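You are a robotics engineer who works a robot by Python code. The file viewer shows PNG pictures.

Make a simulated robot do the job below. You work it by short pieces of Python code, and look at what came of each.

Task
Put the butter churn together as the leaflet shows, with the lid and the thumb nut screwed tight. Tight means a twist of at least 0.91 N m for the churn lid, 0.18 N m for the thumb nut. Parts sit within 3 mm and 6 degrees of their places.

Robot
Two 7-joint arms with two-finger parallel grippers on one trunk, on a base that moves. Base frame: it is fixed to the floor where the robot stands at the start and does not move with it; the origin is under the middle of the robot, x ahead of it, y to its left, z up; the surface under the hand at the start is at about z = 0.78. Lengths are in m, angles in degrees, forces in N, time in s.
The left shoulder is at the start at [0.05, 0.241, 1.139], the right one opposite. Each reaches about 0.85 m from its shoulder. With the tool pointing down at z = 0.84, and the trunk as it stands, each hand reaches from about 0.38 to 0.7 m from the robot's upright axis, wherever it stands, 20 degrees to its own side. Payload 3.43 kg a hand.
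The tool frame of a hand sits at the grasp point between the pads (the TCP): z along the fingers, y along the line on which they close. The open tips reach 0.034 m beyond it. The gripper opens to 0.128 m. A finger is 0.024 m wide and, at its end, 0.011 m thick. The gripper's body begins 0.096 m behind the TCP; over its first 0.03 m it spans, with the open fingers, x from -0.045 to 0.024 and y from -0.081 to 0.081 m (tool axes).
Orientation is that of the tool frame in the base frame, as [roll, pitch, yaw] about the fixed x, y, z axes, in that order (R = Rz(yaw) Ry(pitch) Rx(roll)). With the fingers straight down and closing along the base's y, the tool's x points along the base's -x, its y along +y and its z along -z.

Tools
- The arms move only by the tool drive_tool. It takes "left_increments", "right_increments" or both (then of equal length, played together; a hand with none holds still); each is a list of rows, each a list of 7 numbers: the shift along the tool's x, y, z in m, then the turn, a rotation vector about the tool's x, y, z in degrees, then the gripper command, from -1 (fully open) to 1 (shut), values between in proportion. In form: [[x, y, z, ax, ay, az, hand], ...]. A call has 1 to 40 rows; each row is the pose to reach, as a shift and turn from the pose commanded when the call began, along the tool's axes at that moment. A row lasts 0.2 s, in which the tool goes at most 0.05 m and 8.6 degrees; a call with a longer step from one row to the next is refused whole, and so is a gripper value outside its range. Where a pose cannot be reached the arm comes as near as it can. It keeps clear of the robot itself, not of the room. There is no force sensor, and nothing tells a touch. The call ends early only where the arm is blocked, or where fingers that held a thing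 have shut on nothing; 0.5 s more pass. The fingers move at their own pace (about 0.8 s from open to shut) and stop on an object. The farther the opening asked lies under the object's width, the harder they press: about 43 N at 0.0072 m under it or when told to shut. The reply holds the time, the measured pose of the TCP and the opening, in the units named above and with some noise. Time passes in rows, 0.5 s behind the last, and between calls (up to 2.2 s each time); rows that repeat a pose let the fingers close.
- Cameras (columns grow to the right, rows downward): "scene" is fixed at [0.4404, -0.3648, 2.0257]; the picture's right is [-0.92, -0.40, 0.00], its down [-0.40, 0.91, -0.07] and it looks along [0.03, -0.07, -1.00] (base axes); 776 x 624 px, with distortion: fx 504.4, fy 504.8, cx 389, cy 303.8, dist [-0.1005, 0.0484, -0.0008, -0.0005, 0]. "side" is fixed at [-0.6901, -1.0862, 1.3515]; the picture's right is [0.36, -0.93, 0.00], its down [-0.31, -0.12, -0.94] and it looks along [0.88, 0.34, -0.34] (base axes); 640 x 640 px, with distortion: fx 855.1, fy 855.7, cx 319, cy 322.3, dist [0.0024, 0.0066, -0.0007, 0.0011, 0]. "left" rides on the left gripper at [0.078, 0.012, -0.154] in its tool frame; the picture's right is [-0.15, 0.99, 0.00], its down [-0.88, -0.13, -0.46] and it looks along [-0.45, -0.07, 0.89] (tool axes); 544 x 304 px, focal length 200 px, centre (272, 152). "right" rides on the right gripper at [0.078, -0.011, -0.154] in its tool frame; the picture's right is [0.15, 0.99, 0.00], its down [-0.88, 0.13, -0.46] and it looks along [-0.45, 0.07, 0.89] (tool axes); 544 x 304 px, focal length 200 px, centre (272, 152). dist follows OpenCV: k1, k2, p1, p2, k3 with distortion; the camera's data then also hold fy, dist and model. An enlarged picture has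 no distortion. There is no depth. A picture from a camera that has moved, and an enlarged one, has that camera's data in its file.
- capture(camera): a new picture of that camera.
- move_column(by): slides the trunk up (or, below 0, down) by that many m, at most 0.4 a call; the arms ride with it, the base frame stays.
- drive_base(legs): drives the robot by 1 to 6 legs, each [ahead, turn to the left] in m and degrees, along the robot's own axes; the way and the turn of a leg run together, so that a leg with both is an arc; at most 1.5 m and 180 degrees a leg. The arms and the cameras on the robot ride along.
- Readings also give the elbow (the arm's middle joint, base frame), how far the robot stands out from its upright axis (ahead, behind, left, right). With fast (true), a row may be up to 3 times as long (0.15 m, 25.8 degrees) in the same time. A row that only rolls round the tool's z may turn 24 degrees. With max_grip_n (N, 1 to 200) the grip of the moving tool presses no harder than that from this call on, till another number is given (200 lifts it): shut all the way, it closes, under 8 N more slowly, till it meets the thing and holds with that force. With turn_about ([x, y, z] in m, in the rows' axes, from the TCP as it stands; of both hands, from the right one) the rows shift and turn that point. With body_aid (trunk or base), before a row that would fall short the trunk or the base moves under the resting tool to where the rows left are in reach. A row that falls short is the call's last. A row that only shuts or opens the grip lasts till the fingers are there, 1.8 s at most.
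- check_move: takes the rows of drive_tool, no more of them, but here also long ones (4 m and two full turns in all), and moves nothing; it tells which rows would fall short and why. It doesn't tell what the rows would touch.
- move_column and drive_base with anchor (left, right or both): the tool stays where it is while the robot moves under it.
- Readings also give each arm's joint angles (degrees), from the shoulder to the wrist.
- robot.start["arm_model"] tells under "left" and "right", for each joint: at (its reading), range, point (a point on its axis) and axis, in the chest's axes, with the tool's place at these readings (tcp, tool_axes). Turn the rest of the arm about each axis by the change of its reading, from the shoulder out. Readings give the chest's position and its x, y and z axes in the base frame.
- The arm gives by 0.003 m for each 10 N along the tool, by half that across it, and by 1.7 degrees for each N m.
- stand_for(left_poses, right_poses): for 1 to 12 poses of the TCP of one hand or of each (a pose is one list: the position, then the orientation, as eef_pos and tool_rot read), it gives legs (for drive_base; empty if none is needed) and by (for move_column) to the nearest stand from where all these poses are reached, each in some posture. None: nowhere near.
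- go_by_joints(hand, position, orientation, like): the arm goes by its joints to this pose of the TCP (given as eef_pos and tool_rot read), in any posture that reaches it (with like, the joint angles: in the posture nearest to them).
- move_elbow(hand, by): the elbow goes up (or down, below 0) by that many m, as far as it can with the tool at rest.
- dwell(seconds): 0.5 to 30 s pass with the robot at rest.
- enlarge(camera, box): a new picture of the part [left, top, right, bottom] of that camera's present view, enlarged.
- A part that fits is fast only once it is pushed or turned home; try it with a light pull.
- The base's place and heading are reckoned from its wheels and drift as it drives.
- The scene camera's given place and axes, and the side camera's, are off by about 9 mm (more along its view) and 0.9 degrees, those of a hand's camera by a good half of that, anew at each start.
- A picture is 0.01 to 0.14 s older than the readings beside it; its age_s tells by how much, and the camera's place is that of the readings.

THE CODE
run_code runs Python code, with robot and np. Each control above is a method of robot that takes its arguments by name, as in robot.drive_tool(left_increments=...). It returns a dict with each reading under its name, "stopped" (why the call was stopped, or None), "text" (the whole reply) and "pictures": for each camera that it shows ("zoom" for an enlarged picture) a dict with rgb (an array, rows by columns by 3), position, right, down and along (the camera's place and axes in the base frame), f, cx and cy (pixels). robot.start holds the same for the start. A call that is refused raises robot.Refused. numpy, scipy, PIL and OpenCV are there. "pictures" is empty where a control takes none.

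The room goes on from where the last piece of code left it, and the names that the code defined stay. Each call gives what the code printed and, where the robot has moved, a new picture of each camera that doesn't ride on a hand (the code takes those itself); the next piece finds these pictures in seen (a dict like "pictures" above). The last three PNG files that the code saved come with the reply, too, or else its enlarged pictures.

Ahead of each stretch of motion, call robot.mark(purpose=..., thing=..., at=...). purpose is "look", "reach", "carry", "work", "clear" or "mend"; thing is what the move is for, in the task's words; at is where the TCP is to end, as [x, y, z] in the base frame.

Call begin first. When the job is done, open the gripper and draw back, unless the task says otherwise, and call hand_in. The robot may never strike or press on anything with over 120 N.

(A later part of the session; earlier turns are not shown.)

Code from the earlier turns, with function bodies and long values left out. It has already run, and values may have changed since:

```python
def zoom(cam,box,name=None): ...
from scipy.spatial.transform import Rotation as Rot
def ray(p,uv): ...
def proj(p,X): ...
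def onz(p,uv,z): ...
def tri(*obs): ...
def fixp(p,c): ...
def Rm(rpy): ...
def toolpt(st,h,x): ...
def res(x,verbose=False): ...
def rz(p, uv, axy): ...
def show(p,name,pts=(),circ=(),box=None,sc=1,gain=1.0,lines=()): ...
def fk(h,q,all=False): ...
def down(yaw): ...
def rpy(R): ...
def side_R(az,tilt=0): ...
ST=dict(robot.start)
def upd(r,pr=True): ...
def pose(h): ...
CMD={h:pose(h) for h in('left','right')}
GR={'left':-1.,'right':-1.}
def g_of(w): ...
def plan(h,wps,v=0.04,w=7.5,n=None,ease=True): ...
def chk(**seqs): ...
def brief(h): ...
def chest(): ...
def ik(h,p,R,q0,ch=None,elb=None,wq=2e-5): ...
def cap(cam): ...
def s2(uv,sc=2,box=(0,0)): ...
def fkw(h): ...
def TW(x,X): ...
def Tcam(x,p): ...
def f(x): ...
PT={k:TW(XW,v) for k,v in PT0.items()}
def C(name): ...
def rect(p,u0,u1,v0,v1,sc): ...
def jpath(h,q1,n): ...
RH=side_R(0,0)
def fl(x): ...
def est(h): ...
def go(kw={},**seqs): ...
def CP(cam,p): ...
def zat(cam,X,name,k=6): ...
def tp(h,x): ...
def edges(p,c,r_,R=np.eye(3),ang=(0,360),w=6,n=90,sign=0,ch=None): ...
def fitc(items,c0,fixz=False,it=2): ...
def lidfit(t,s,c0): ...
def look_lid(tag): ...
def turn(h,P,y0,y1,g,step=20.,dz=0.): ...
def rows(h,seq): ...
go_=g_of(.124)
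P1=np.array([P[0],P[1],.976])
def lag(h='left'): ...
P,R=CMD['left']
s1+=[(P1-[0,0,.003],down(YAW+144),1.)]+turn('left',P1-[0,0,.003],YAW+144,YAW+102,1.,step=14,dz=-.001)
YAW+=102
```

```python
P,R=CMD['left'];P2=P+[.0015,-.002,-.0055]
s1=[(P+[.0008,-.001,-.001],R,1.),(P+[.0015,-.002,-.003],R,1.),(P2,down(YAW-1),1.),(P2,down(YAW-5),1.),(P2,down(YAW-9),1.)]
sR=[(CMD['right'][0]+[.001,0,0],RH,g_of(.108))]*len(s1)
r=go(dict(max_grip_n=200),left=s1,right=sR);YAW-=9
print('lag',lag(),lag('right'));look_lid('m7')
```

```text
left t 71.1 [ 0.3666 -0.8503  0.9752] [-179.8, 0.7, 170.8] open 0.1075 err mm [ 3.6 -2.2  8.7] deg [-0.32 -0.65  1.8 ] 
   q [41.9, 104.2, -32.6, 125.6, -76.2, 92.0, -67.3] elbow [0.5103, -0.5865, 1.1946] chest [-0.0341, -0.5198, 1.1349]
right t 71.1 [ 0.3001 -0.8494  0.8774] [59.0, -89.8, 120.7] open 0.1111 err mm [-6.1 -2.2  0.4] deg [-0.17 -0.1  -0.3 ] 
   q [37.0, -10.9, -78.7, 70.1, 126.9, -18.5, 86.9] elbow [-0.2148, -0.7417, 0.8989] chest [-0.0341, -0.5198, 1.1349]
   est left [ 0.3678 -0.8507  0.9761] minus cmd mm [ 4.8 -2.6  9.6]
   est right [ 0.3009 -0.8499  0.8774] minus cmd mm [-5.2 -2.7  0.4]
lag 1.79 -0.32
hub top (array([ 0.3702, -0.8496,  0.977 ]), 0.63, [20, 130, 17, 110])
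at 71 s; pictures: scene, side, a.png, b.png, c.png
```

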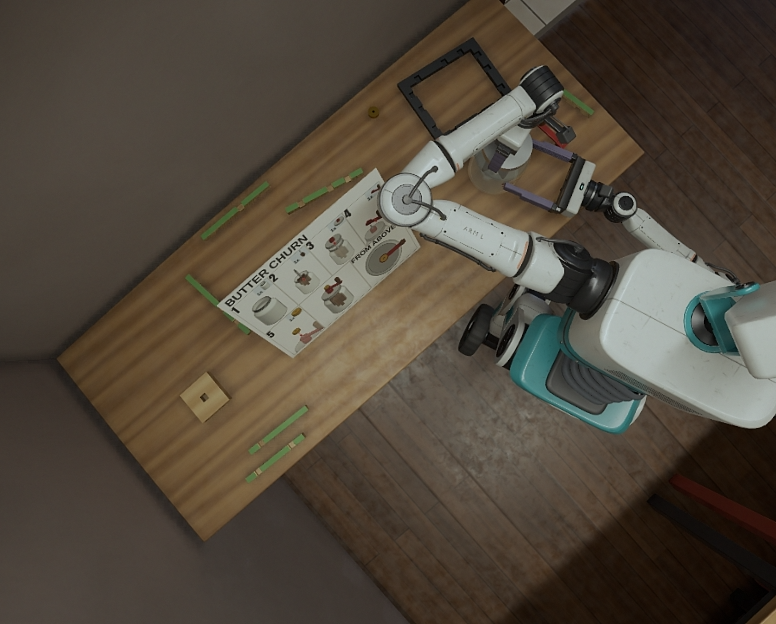

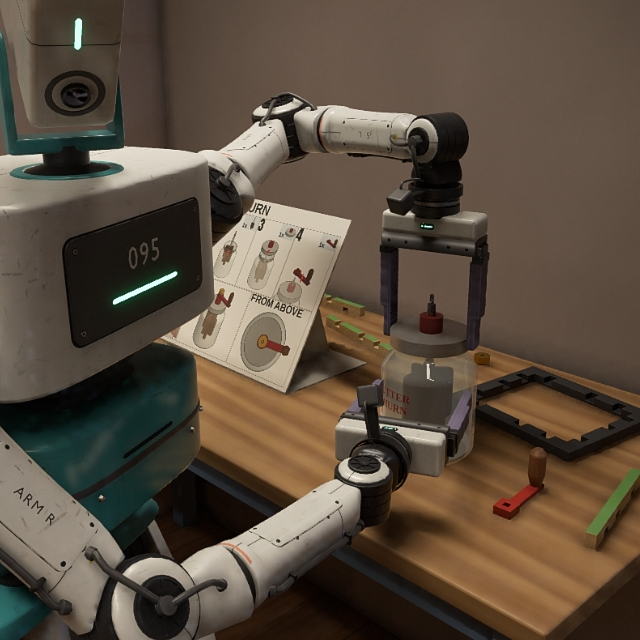

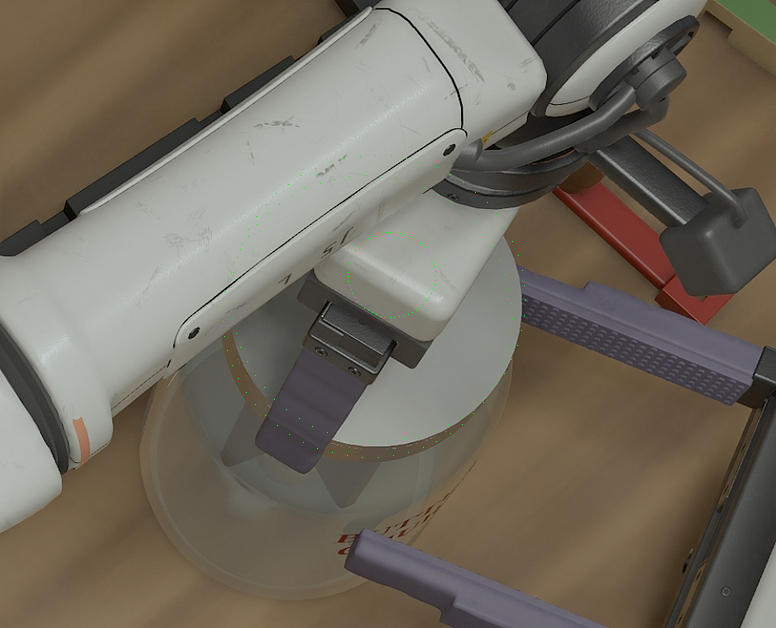

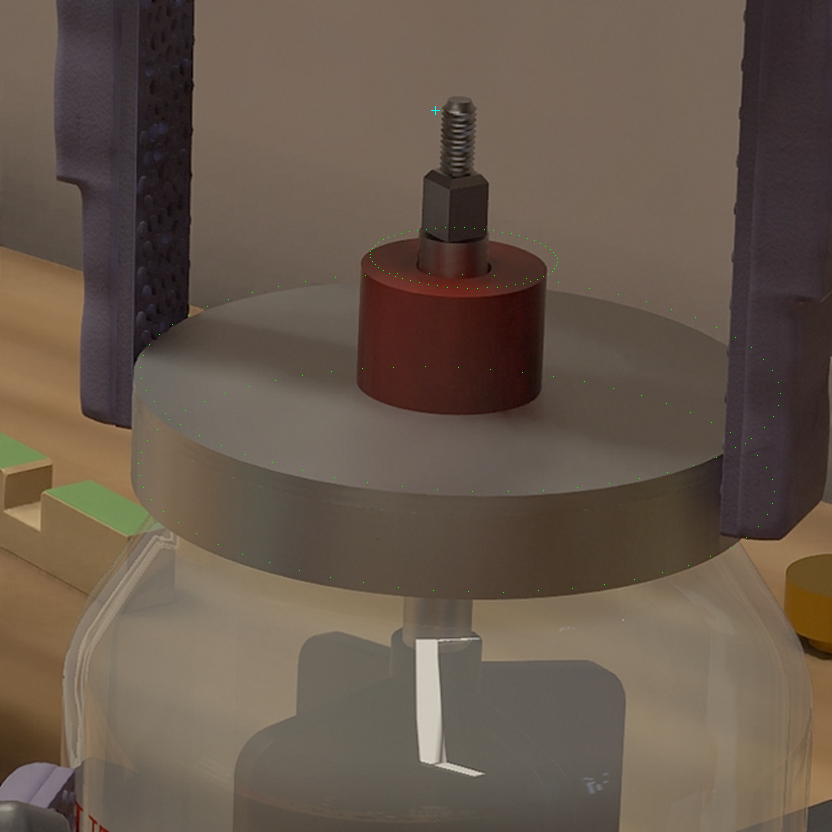

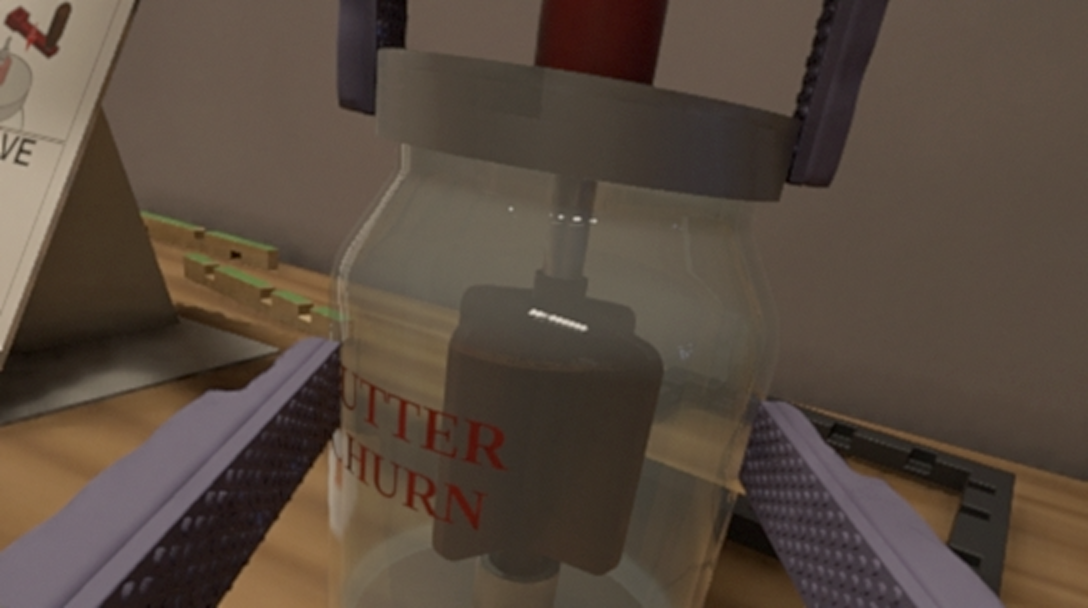

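```python
robot.mark(purpose='clear',thing='churn lid',at=[.367,-.85,1.03])
Pl=np.array([.3668,-.8500,.975]);Pr=np.array([.302,-.849,.877]);Rl=down(YAW+1.5)
go(left=[(Pl,Rl,1.),(Pl,Rl,-1.)],right=[(Pr,RH,g_of(.111)),(Pr,RH,g_of(.122))])
def boxpts(lo,hi,d=.008):
    return np.stack(np.meshgrid(*[np.linspace(a,b,max(2,int((b-a)/d)+1)) for a,b in zip(lo,hi)]),-1).reshape(-1,3)
def handpts(P,R,g,h):
    w=(1-g)*.032;sy=.012 if h=='left' else -.011;yb=max(.066,w+.018)
    X=np.vstack([boxpts([-.012,w,-.096],[.012,w+.018,-.01]),boxpts([-.012,-w-.018,-.096],[.012,-w,-.01]),boxpts([-.012,w,-.01],[.012,w+.012,.034]),boxpts([-.012,-w-.012,-.01],[.012,-w,.034]),
      boxpts([-.024,-yb,-.15],[.024,yb,-.096]),boxpts([-.045,-.02,-.14],[0,.02,-.096]),boxpts([-.04,-.04,-.28],[.04,.04,-.15],.012),boxpts([.055,sy-.022,-.19],[.105,sy+.022,-.145])])
    return P+X@R.T
from scipy.spatial import cKDTree
def gap(sl,sr): return [round(float(cKDTree(handpts(*a,'left')).query(handpts(*b,'right'))[0].min()),3) for a,b in zip(sl,sr)]
def jargap(seq,h,A):
    out=[]
    for a in seq:
        X=handpts(*a,h);r_=np.linalg.norm(X[:,:2]-A[:2],axis=1)
        out.append(round(float(min(np.hypot(np.maximum(r_-R_,0),np.maximum(X[:,2]-z_,0)).min() for R_,z_ in[(.066,.915),(.055,.955),(.016,.977),(.006,1.007)])),3))
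    return out
p=zat('side',[.37,-.85,.96],'s_n1',6);show(p,'b',gain=1.4,box=[240,60,440,300],sc=4)
p=zat('left',[.37,-.85,.99],'l_n1',6);show(p,'c',gain=1.3,sc=2)
A=np.array([.3702,-.8496,.977]);CK=PT['crankhole'];print(np.degrees(np.arctan2(*(PT['knobtop']-CK)[1::-1])))
RK=side_R(-3,0)
sR=plan('right',[(Pr+[-.05,.003,.008],RH,g_of(.11)),([.215,-.815,.96],RK,g_of(.05)),([.21,-.80,1.018],RK,g_of(.05))],v=.04)
sL=plan('left',[(Pl+[0,0,.045],Rl),(Pl+[-.04,-.04,.06],down(166),-1.),([CK[0]+.015,CK[1]+.012,1.0],down(160),g_of(.06)),([CK[0]-.002,CK[1],.855],down(158.8),g_of(.045))],v=.028)
sR+=[sR[-1]]*(len(sL)-len(sR))
print(gap(sL,sR));print(jargap(sL,'left',A));print(jargap(sR,'right',A));chk(left=sL,right=sR)
```

```text
left t 72.4 [ 0.3667 -0.8497  0.9741] [-179.9, 0.0, 170.3] open 0.1274 err mm [-0.1  0.3 -0.9] deg [-0.1   0.02 -0.2 ] 
   q [41.9, 104.2, -32.8, 125.4, -75.7, 91.8, -68.1] elbow [0.5103, -0.5865, 1.1946] chest [-0.0339, -0.5224, 1.1361]
right t 72.4 [ 0.3028 -0.8505  0.8771] [57.2, -89.7, 122.9] open 0.1218 err mm [ 0.8 -1.5  0.1] deg [-0.25 -0.16  0.1 ] 
   q [36.9, -11.2, -78.4, 69.7, 126.9, -19.2, 86.6] elbow [-0.2106, -0.7405, 0.898] chest [-0.0339, -0.5224, 1.1361]
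   est left [ 0.3667 -0.8502  0.9746] minus cmd mm [-0.1 -0.2 -0.4]
   est right [ 0.3022 -0.8494  0.8773] minus cmd mm [ 0.2 -0.4  0.3]
-21.176801563614433
[0.071, 0.105, 0.104, 0.096, 0.072, 0.06, 0.057, 0.069, 0.086, 0.075, 0.071, 0.063, 0.062, 0.062, 0.062]
[0.008, 0.03, 0.035, 0.021, 0.024, 0.039, 0.041, 0.059, 0.079, 0.079, 0.083, 0.082, 0.072, 0.068, 0.068]
[0.013, 0.035, 0.046, 0.058, 0.073, 0.084, 0.09, 0.09, 0.09, 0.09, 0.09, 0.09, 0.09, 0.09, 0.09]
every row is in reach
at 72 s; pictures: scene, side, b.png, c.png
```

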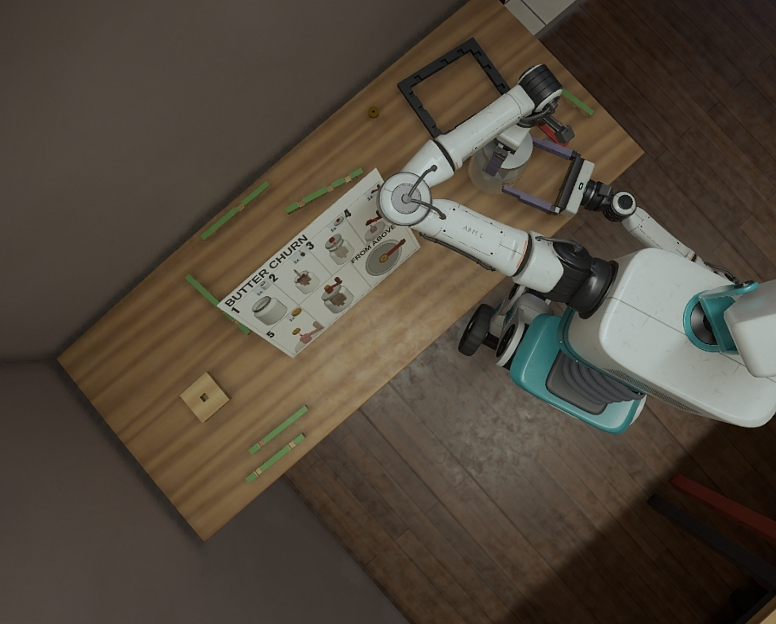

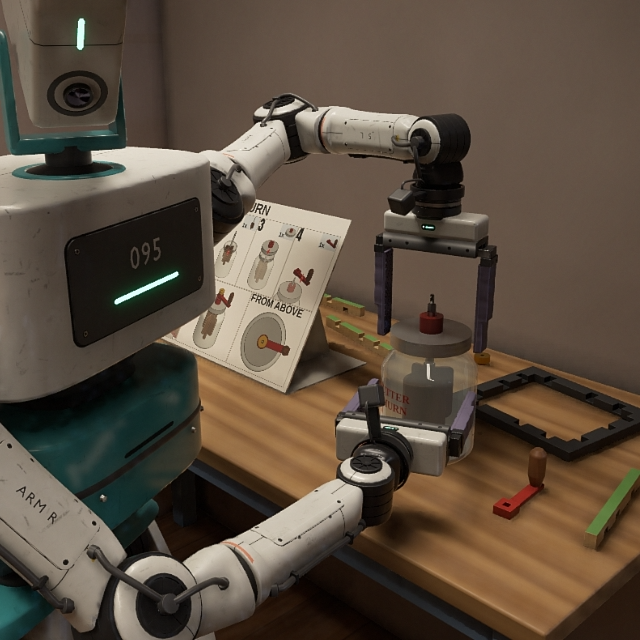

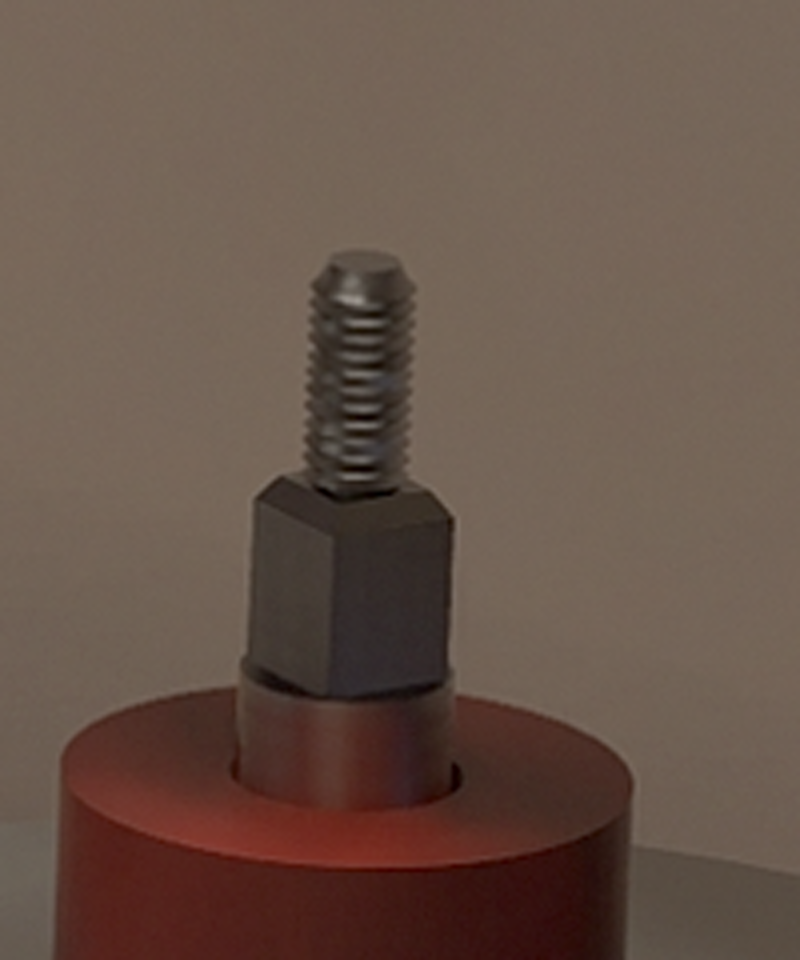

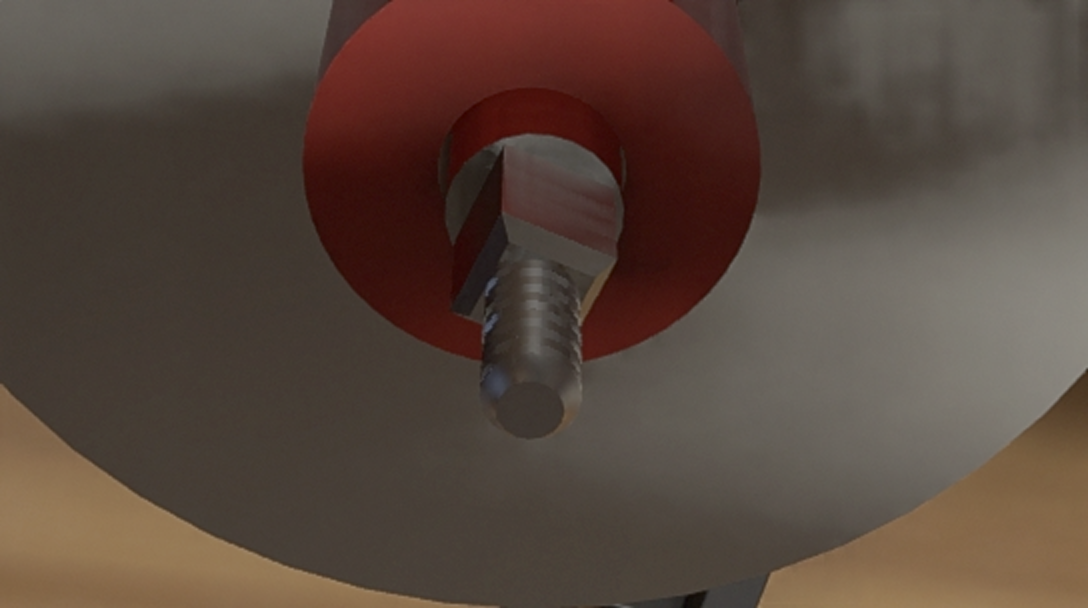

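```python
p=C('l_n1');q=[onz(p,s2(uv),.9912) for uv in[(503,212),(617,257),(453,312)]]
print([ (np.degrees(np.arctan2(*(b-q[0])[1::-1]))%90,np.linalg.norm(b-q[0])) for b in q[1:]],'tip',onz(p,s2((530,410)),1.0062),(q[1]+q[2])/2)
robot.mark(purpose='reach',thing='crank of the butter churn',at=fl([CK[0],CK[1],.816]))
go(left=sL,right=sR)
def sq(c,a,s_):
    pts=[np.array(c)+s_/np.sqrt(2)*np.array([np.cos(t),np.sin(t),0]) for t in np.radians(a+45+90*np.arange(4))]
    return [(pts[i],pts[(i+1)%4]) for i in range(4)]
w=ST['left_opening']/2+.0007;fp=[tp('left',[x,y,.034]) for x in(-.012,.012) for y in(-w,w)]
p=zat('left',CK+[0,0,.01],'l_c1',4);show(p,'a',pts=fp+[CK]+[a for a,b in sq(CK,158.8,.024)],gain=1.3,sc=2)
p=zat('side',CK+[0,0,.02],'s_c1',6);show(p,'b',pts=fp+[CK]+[a for a,b in sq(CK,158.8,.024)],gain=1.3,sc=2,box=[100,100,560,520])
p=zat('scene',[.37,-.85,.96],'t_c1',6);show(p,'c',circ=[(A,.016)],gain=1.3,sc=1.3)
zat('side',[.37,-.85,.96],'s_c1b',6);
```

```text
[(np.float64(47.46615880056522), np.float64(0.00796556783005482)), (np.float64(47.54065996357571), np.float64(0.008101997806338093))] tip [ 0.367  -0.85    1.0062] [ 0.3674 -0.85    0.9912]
left t 76.6 [ 0.2284 -0.9833  0.8558] [180.0, 0.1, 158.8] open 0.0445 err mm [-1.6 -1.2  0.8] deg [-0.04 -0.09  0.  ] 
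   q [75.9, 60.3, -80.4, 106.9, -97.6, 89.5, -60.4] elbow [0.4489, -0.7749, 1.0962] chest [-0.0339, -0.5223, 1.1364]
right t 76.6 [ 0.2099 -0.8001  1.0178] [25.2, -89.9, 151.9] open 0.0499 err mm [-0.1 -0.1 -0.2] deg [-0.05 -0.09  0.1 ] 
   q [74.9, 6.6, -101.2, 114.1, 144.7, 18.7, 107.0] elbow [-0.3195, -0.8471, 1.052] chest [-0.0339, -0.5223, 1.1364]
   est left [ 0.2286 -0.9836  0.856 ] minus cmd mm [-1.4 -1.4  1. ]
   est right [ 0.21   -0.7996  1.0178] minus cmd mm [ 0.   0.4 -0.2]
at 77 s; pictures: scene, side, a.png, b.png, c.png
```

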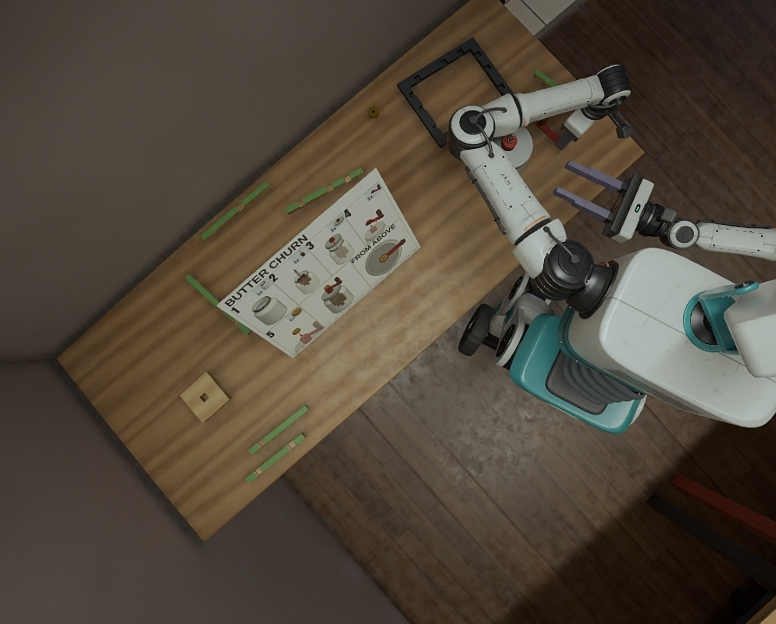

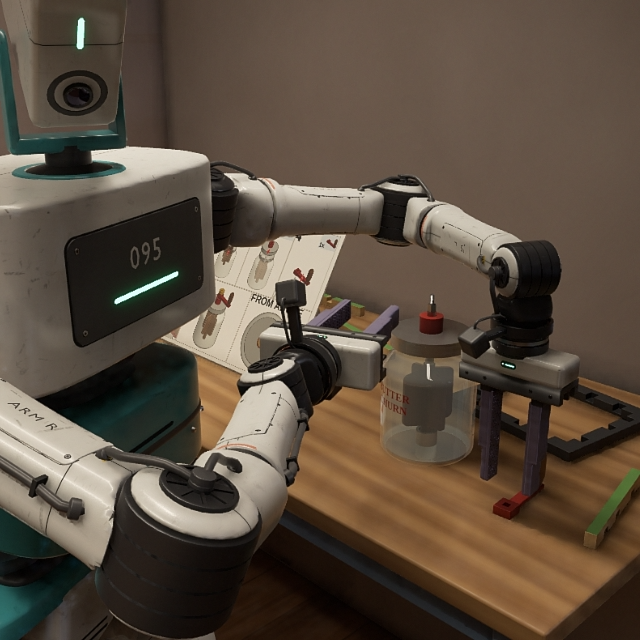

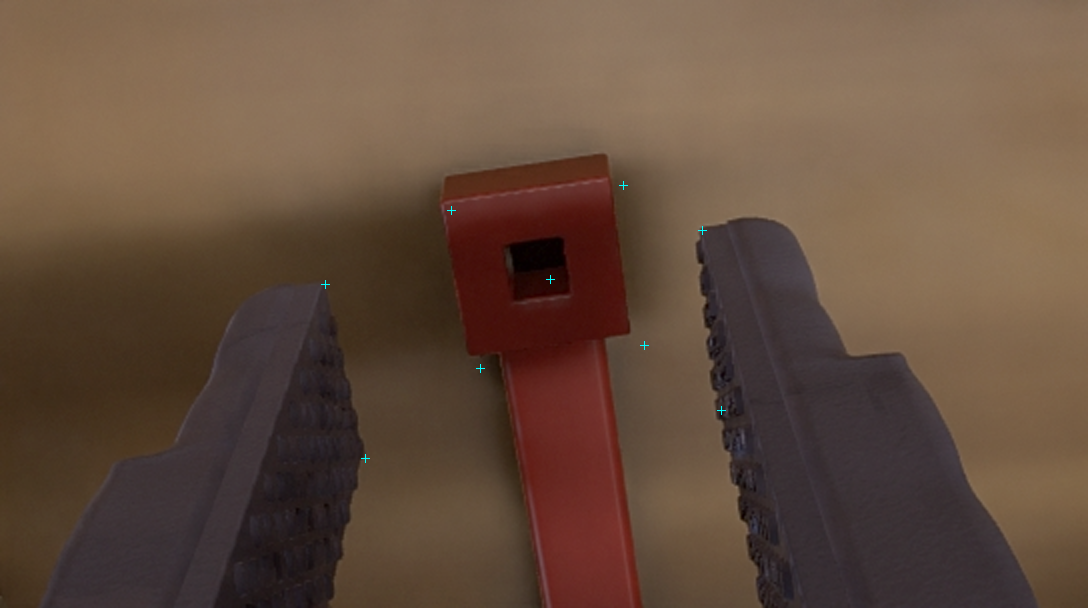

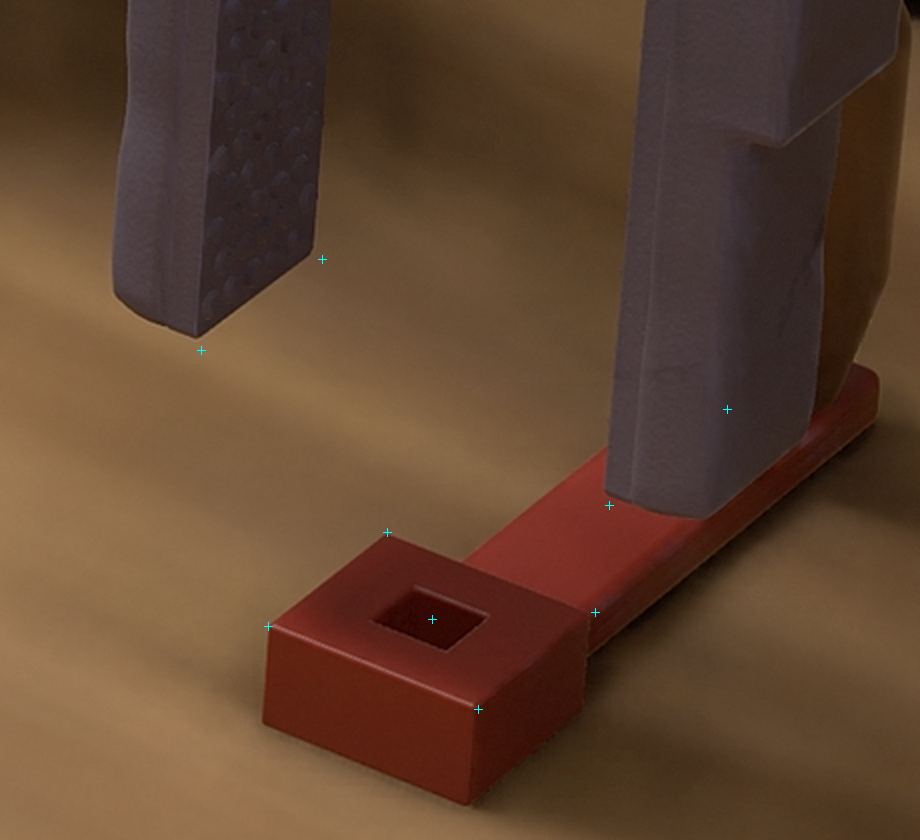

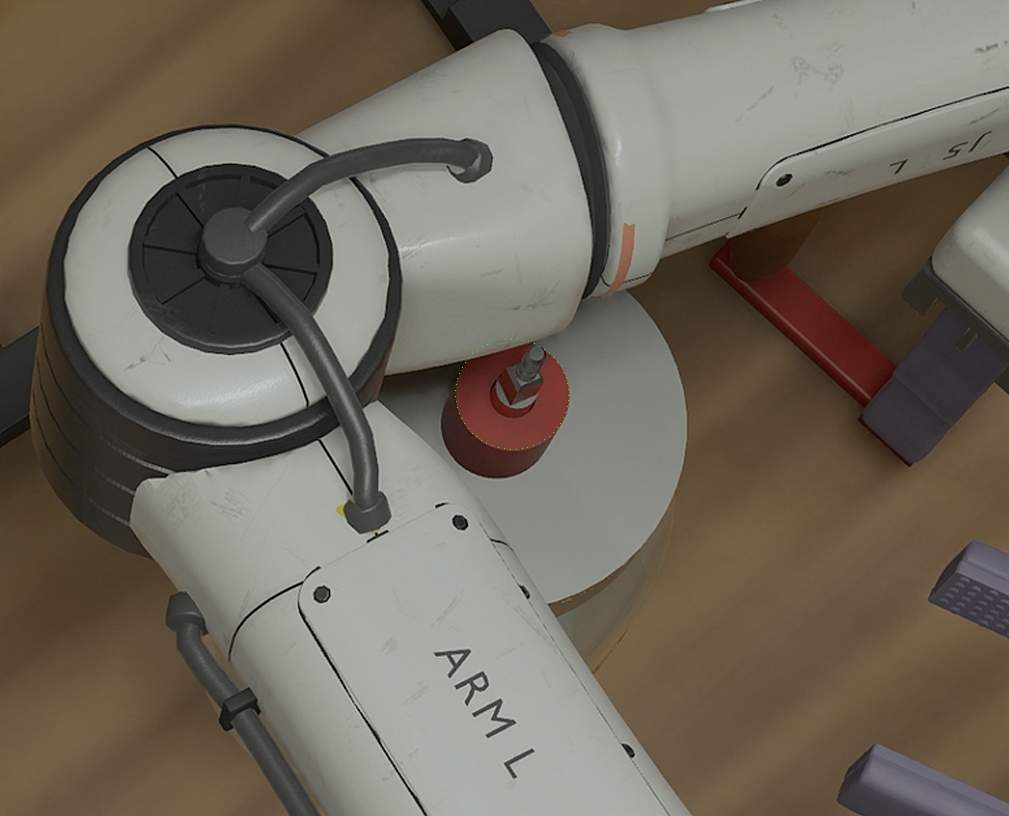

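```python
p=C('l_c1');P,R=est('left');q=np.array([onz(p,s2(uv),.7912) for uv in[(442,204),(610,179),(631,333),(469,355)]]);hc=q.mean(0)
print(hc,R.T@(hc-P),[(round(np.degrees(np.arctan2(*(q[(i+1)%4]-q[i])[1::-1]))%90,1),round(np.linalg.norm(q[(i+1)%4]-q[i]),4)) for i in range(4)])
qh=np.array([onz(p,s2(uv),.7912) for uv in[(503,244),(564,237),(570,294),(513,301)]]);print(qh.mean(0),[round(np.linalg.norm(qh[(i+1)%4]-qh[i]),4) for i in range(4)])
TIP,e=tri((C('t_c1'),s2((537,354),1.3)),(C('s_n1'),s2((364,262),4,(240,60))));print('tip',TIP,e)
r=upd(robot.move_elbow(hand='left',by=0.09),False);brief('left');print(est('left')[0],r['stopped'])
T=CMD['left'][0][:2]+(hc-est('left')[0])[:2]
sL=plan('left',[([T[0],T[1],.835],down(158.8),g_of(.04)),([T[0],T[1],.8145],down(158.8),g_of(.036))],v=.02)
if ST['left_elbow'][2]>1.16: go(left=sL)
w=ST['left_opening']/2+.0007;fp=[tp('left',[x,y,.034]) for x in(-.012,.012) for y in(-w,w)]
p=zat('left',CK,'l_c2',4);show(p,'a',pts=fp+[np.r_[est('left')[0][:2],.7912]],gain=1.3,sc=2)
p=zat('side',CK+[0,0,.02],'s_c2',6);show(p,'b',pts=fp+[CK],gain=1.3,sc=2,box=[100,150,560,560])
```

```text
[ 0.2302 -0.983   0.7912] [-0.0011  0.0011  0.0648] [(np.float64(69.0), np.float64(0.0235)), (np.float64(68.9), np.float64(0.0231)), (np.float64(68.6), np.float64(0.0237)), (np.float64(68.5), np.float64(0.023))]
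[ 0.2301 -0.983   0.7912] [np.float64(0.0086), np.float64(0.0085), np.float64(0.0082), np.float64(0.0086)]
tip [ 0.3698 -0.8494  1.0063] [0.0002, 0.0002]
left t 78.2 [ 0.2282 -0.9834  0.8559] [180.0, 0.1, 158.8] open 0.0445 err mm [-1.8 -1.3  0.9] deg [-0.04 -0.09  0.  ] 
   q [108.6, 56.9, -122.0, 106.9, -84.9, 71.7, -60.0] elbow [0.4369, -0.7908, 1.1873] chest [-0.0339, -0.5223, 1.1366]
[ 0.2287 -0.9835  0.8559] None
left t 79.2 [ 0.2317 -0.9831  0.814 ] [179.9, 0.1, 158.8] open 0.0363 err mm [ 0.2 -1.5 -0.5] deg [ 0.06 -0.13  0.  ] 
   q [103.1, 55.9, -123.1, 105.3, -88.6, 67.0, -59.4] elbow [0.4339, -0.7966, 1.1689] chest [-0.0339, -0.5223, 1.1366]
   est left [ 0.2313 -0.9825  0.814 ] minus cmd mm [-0.3 -0.9 -0.5]
at 79 s; pictures: scene, side, a.png, b.png
```

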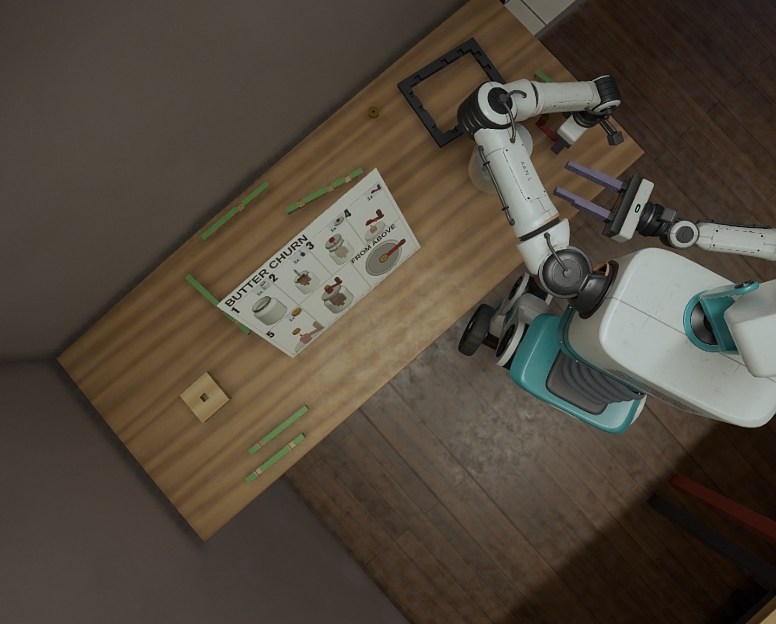

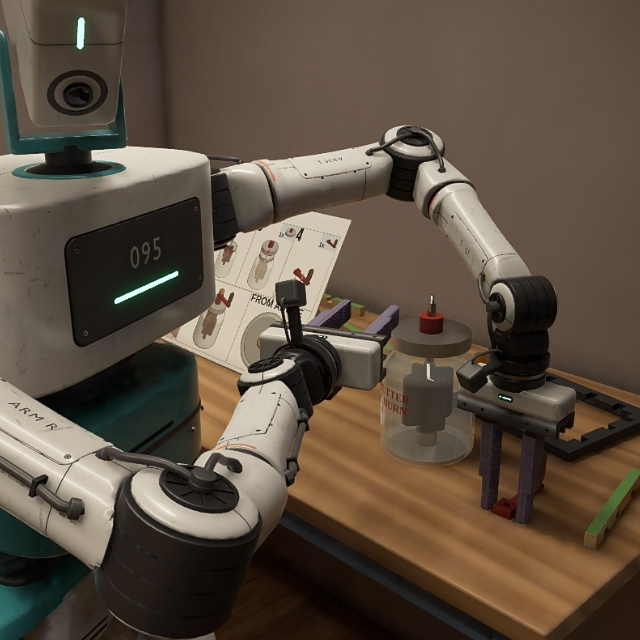

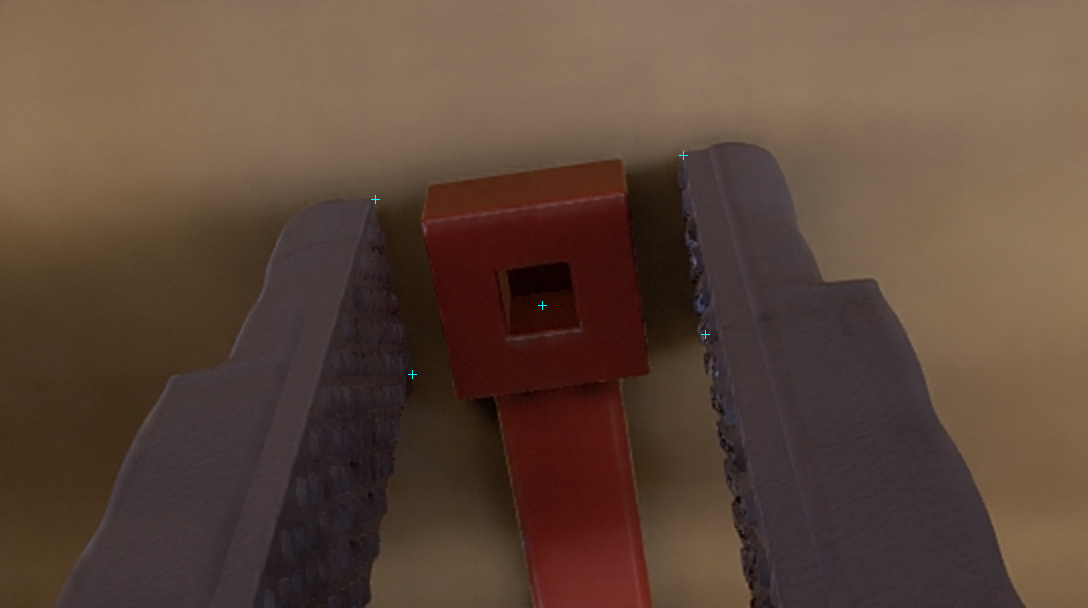

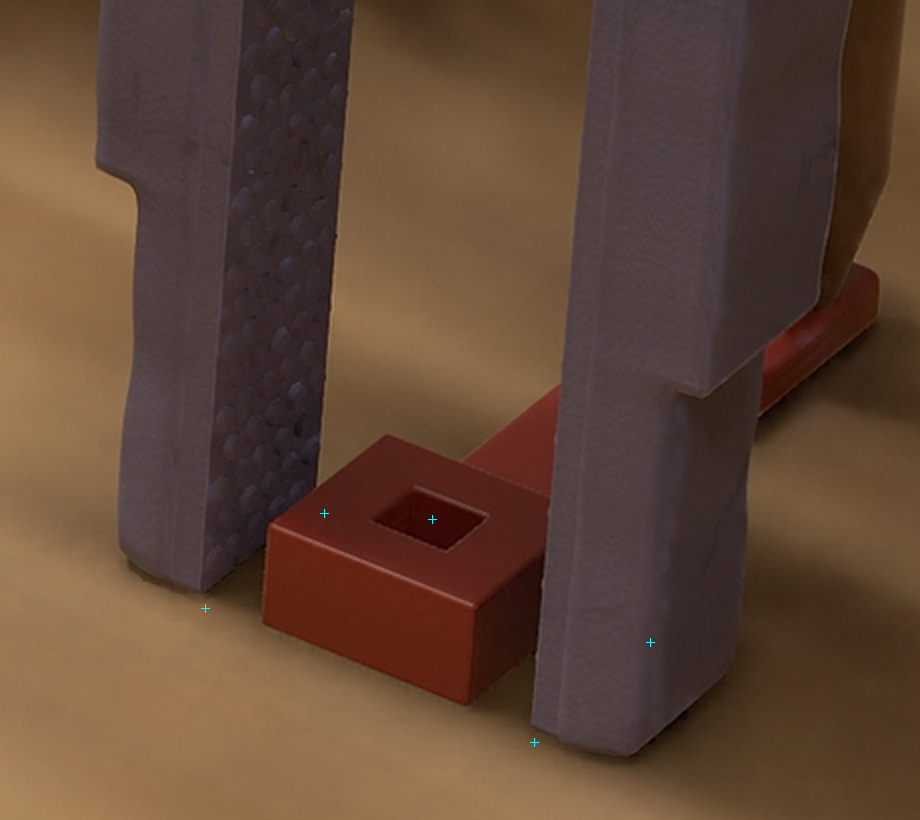

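```python
P,R=CMD['left'];TR_=np.array([.3672,-.8500])
go(left=[(P,R,1.)])
robot.mark(purpose='carry',thing='crank of the butter churn',at=[.367,-.85,1.017])
YAW=317.3
sL=plan('left',[(P+[0,0,.05],down(163)),(P+[.02,0,.19],down(215)),([.31,-.915,1.062],down(272)),([TR_[0],TR_[1]+.0005,1.052],down(YAW))],v=.035,w=8)
CRK=np.vstack([boxpts([-.086,-.012,.023],[.012,.012,.035],.005),boxpts([-.086,-.011,-.024],[-.064,.011,.03],.005)])
hr=cKDTree(handpts(*CMD['right'],GR['right'],'right'))
g1=[];g2=[]
for a in sL:
    X=np.vstack([a[0]+CRK@a[1].T,handpts(a[0],a[1],g_of(.023),'left')]);g1.append(round(float(hr.query(X)[0].min()),3));r_=np.linalg.norm(X[:,:2]-TR_,axis=1)
    g2.append(round(float(min(np.hypot(np.maximum(r_-R_,0),np.maximum(X[:,2]-z_,0)).min() for R_,z_ in[(.066,.915),(.055,.955),(.016,.977),(.006,1.007)])),3))
print(g1,g2)
assert min(g1)>.012 and min(g2)>.007 and .02<ST['left_opening']<.025
if 'every row' in chk(left=sL)['text']: go(left=sL)
def look_top(tag,z=1.01,pts=()):
    p=zat('left',[TR_[0],TR_[1],z],'l_'+tag,6);show(p,'a',gain=1.4,sc=2,pts=pts)
    p=zat('side',[TIP[0],TIP[1],1.0],'s_'+tag,6);show(p,'b',gain=1.5,sc=3,box=[160,140,480,460],pts=[TIP])
    p=zat('right',[TR_[0],TR_[1],z],'r_'+tag,4);show(p,'c',gain=1.4,sc=2)
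    zat('scene',[TIP[0],TIP[1],1.0],'t_'+tag,6)
look_top('c3',1.015)
```

```text
left t 79.9 [ 0.2318 -0.9829  0.814 ] [-179.8, -0.2, 158.9] open 0.023 err mm [ 0.3 -1.3 -0.5] deg [-0.11  0.26  0.1 ] 
   q [103.1, 56.4, -123.0, 105.5, -88.6, 66.6, -59.6] elbow [0.4351, -0.7954, 1.1639] chest [-0.0339, -0.5223, 1.1366]
   est left [ 0.2313 -0.9826  0.8142] minus cmd mm [-0.2 -1.  -0.3]
[0.063, 0.066, 0.073, 0.074, 0.076, 0.078, 0.086, 0.096, 0.106, 0.099, 0.087, 0.076, 0.067, 0.06, 0.056, 0.053, 0.05, 0.05, 0.05, 0.052, 0.054, 0.055, 0.056] [0.055, 0.066, 0.075, 0.064, 0.053, 0.045, 0.045, 0.039, 0.037, 0.039, 0.044, 0.05, 0.044, 0.041, 0.044, 0.046, 0.044, 0.035, 0.024, 0.018, 0.014, 0.011, 0.01]
left hand would fall short: row 22, 23 (row 22: joint 1, 6 at its end (1 is at the shoulder); short by 0.009 m and 4.0 degrees; another posture of the arm reaches the last pose; with body_aid the robot looks for a place from which the rows are in reach)
at 80 s; pictures: scene, side, a.png, b.png, c.png
```

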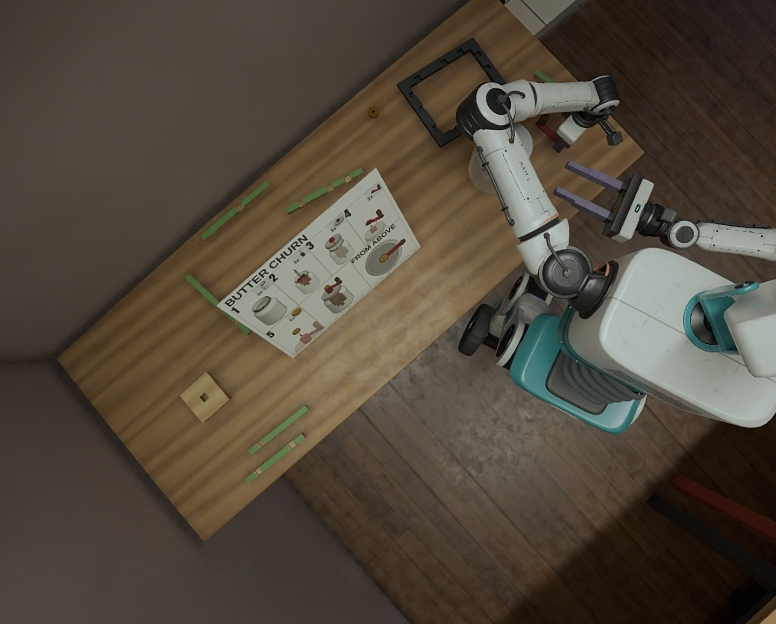

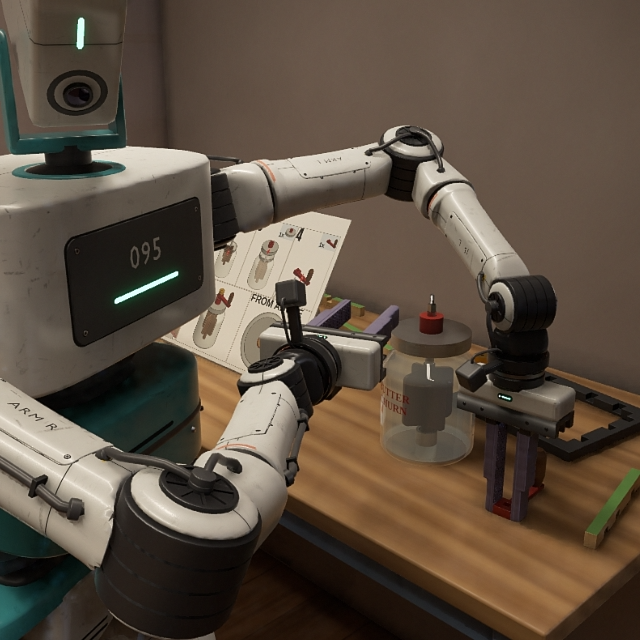

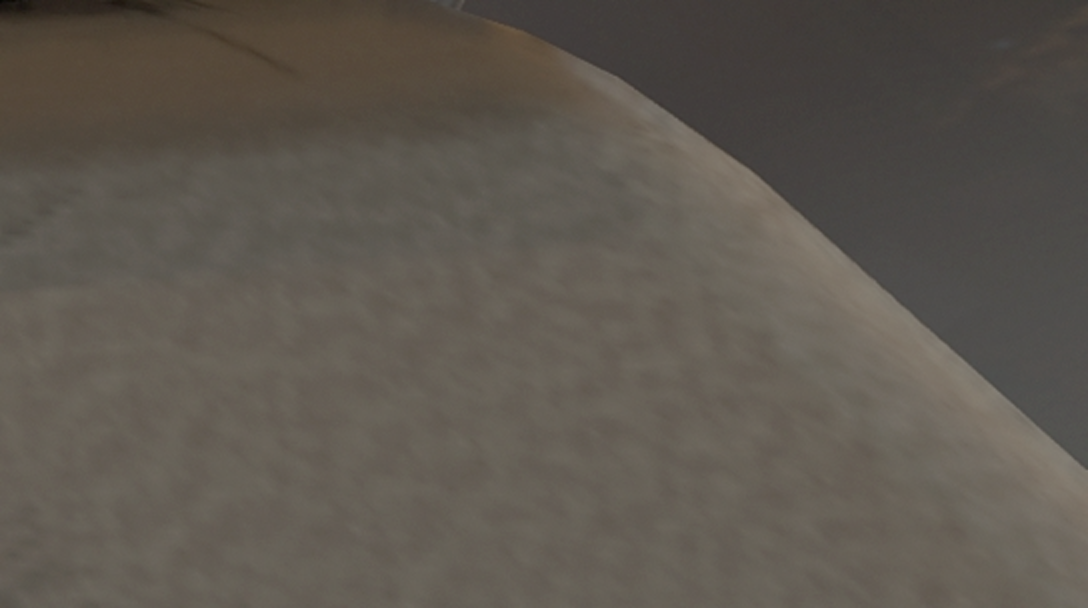

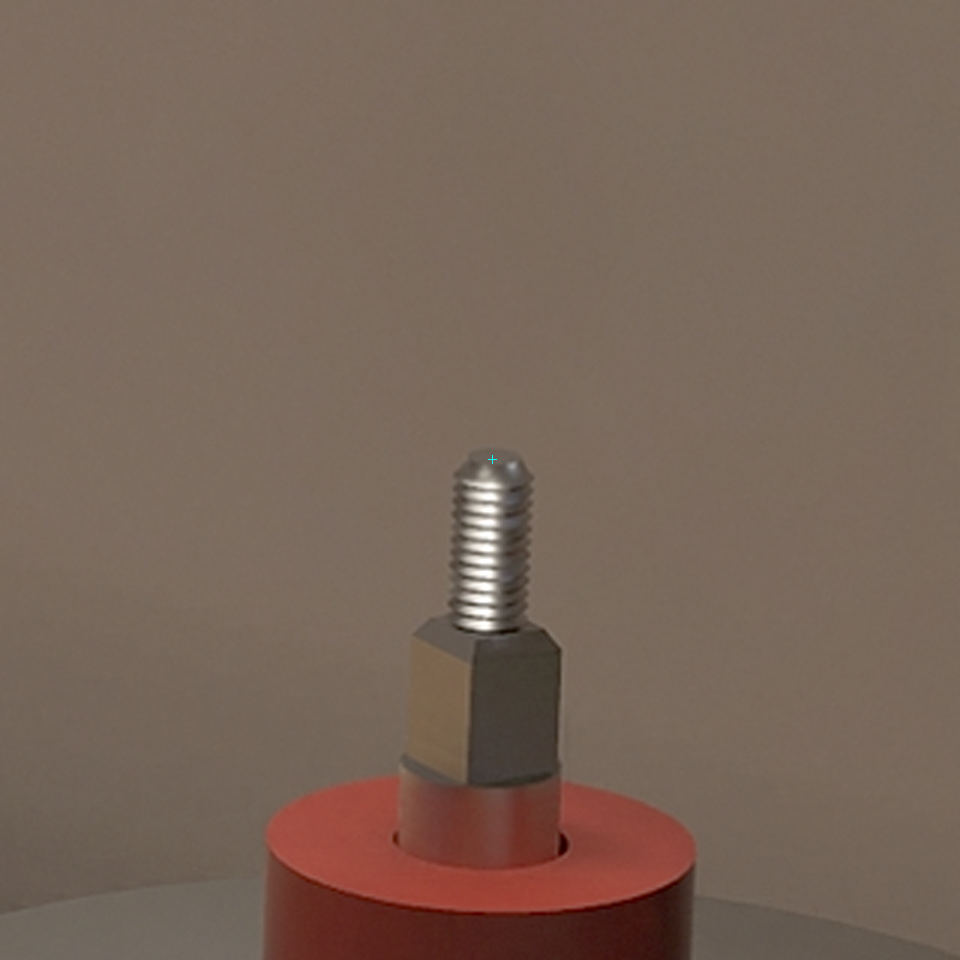

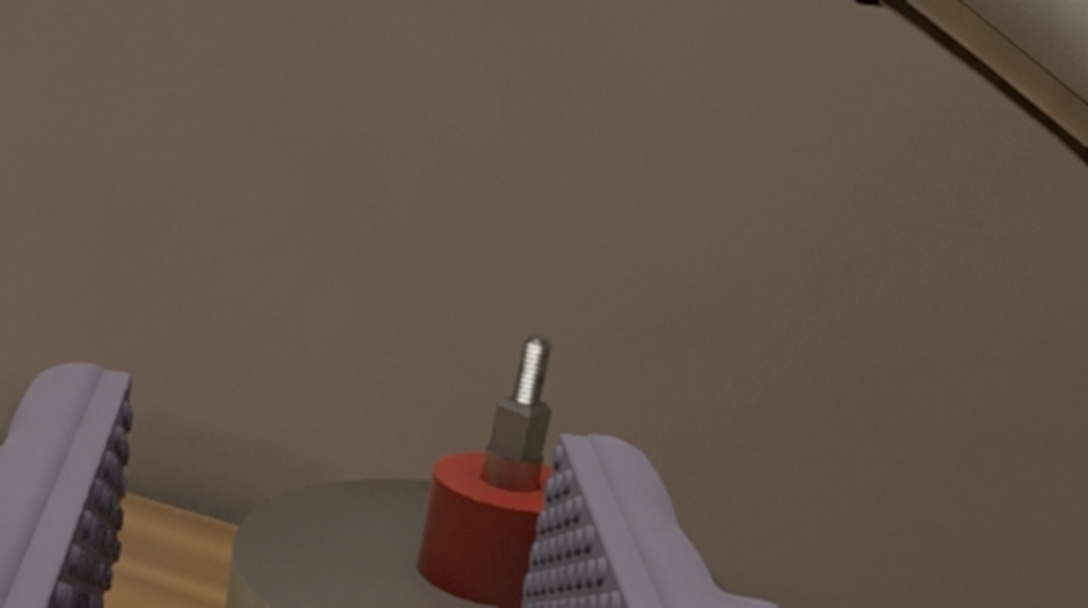

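```python
P,R=CMD['left']
def crank_path(dz,mid,n=None):
    D_=np.array([0,0,dz]);w=[]
    if dz<.03: w=[(P+[0,0,.05],down(163))]
    w+=[(np.array(m[:3])-D_,down(m[3])) for m in mid]+[(np.array([TR_[0],TR_[1]+.0005,1.049])-D_,down(YAW))]
    return plan('left',w,v=.035,w=8,n=n)
MIDS={'a':[(.252,-.98,1.0,215),(.32,-.90,1.054,280)],
 'b':[(.30,-.99,.96,205),(.39,-.91,1.01,255),(.395,-.875,1.045,295)],
 'c':[(.30,-.99,.96,200),(.41,-.90,1.0,245),(.415,-.86,1.015,270),(.395,-.85,1.05,300)]}
for dz in(0,.04,.06,.09):
    for k,m in MIDS.items():
        s_=crank_path(dz,m);print(dz,k,len(s_),robot.check_move(left_increments=rows('left',s_))['text'][:140])
```

```text
0 a 23 left hand would fall short: row 22, 23 (row 22: joint 1, 6 at its end (1 is at the shoulder); short by 0.008 m and 4.0 degrees; another post
0 b 23 left hand would fall short: row 19, 20, 21, 22, 23 (row 19: joint 6 at its end (1 is at the shoulder); short by 0.004 m and 3.0 degrees; ano
0 c 23 every row is in reach
0.04 a 22 every row is in reach
0.04 b 22 every row is in reach
0.04 c 22 every row is in reach
0.06 a 22 every row is in reach
0.06 b 22 every row is in reach
0.06 c 22 every row is in reach
0.09 a 22 every row is in reach
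0.09 b 22 every row is in reach
0.09 c 22 every row is in reach
at 80 s; pictures: scene, side
```

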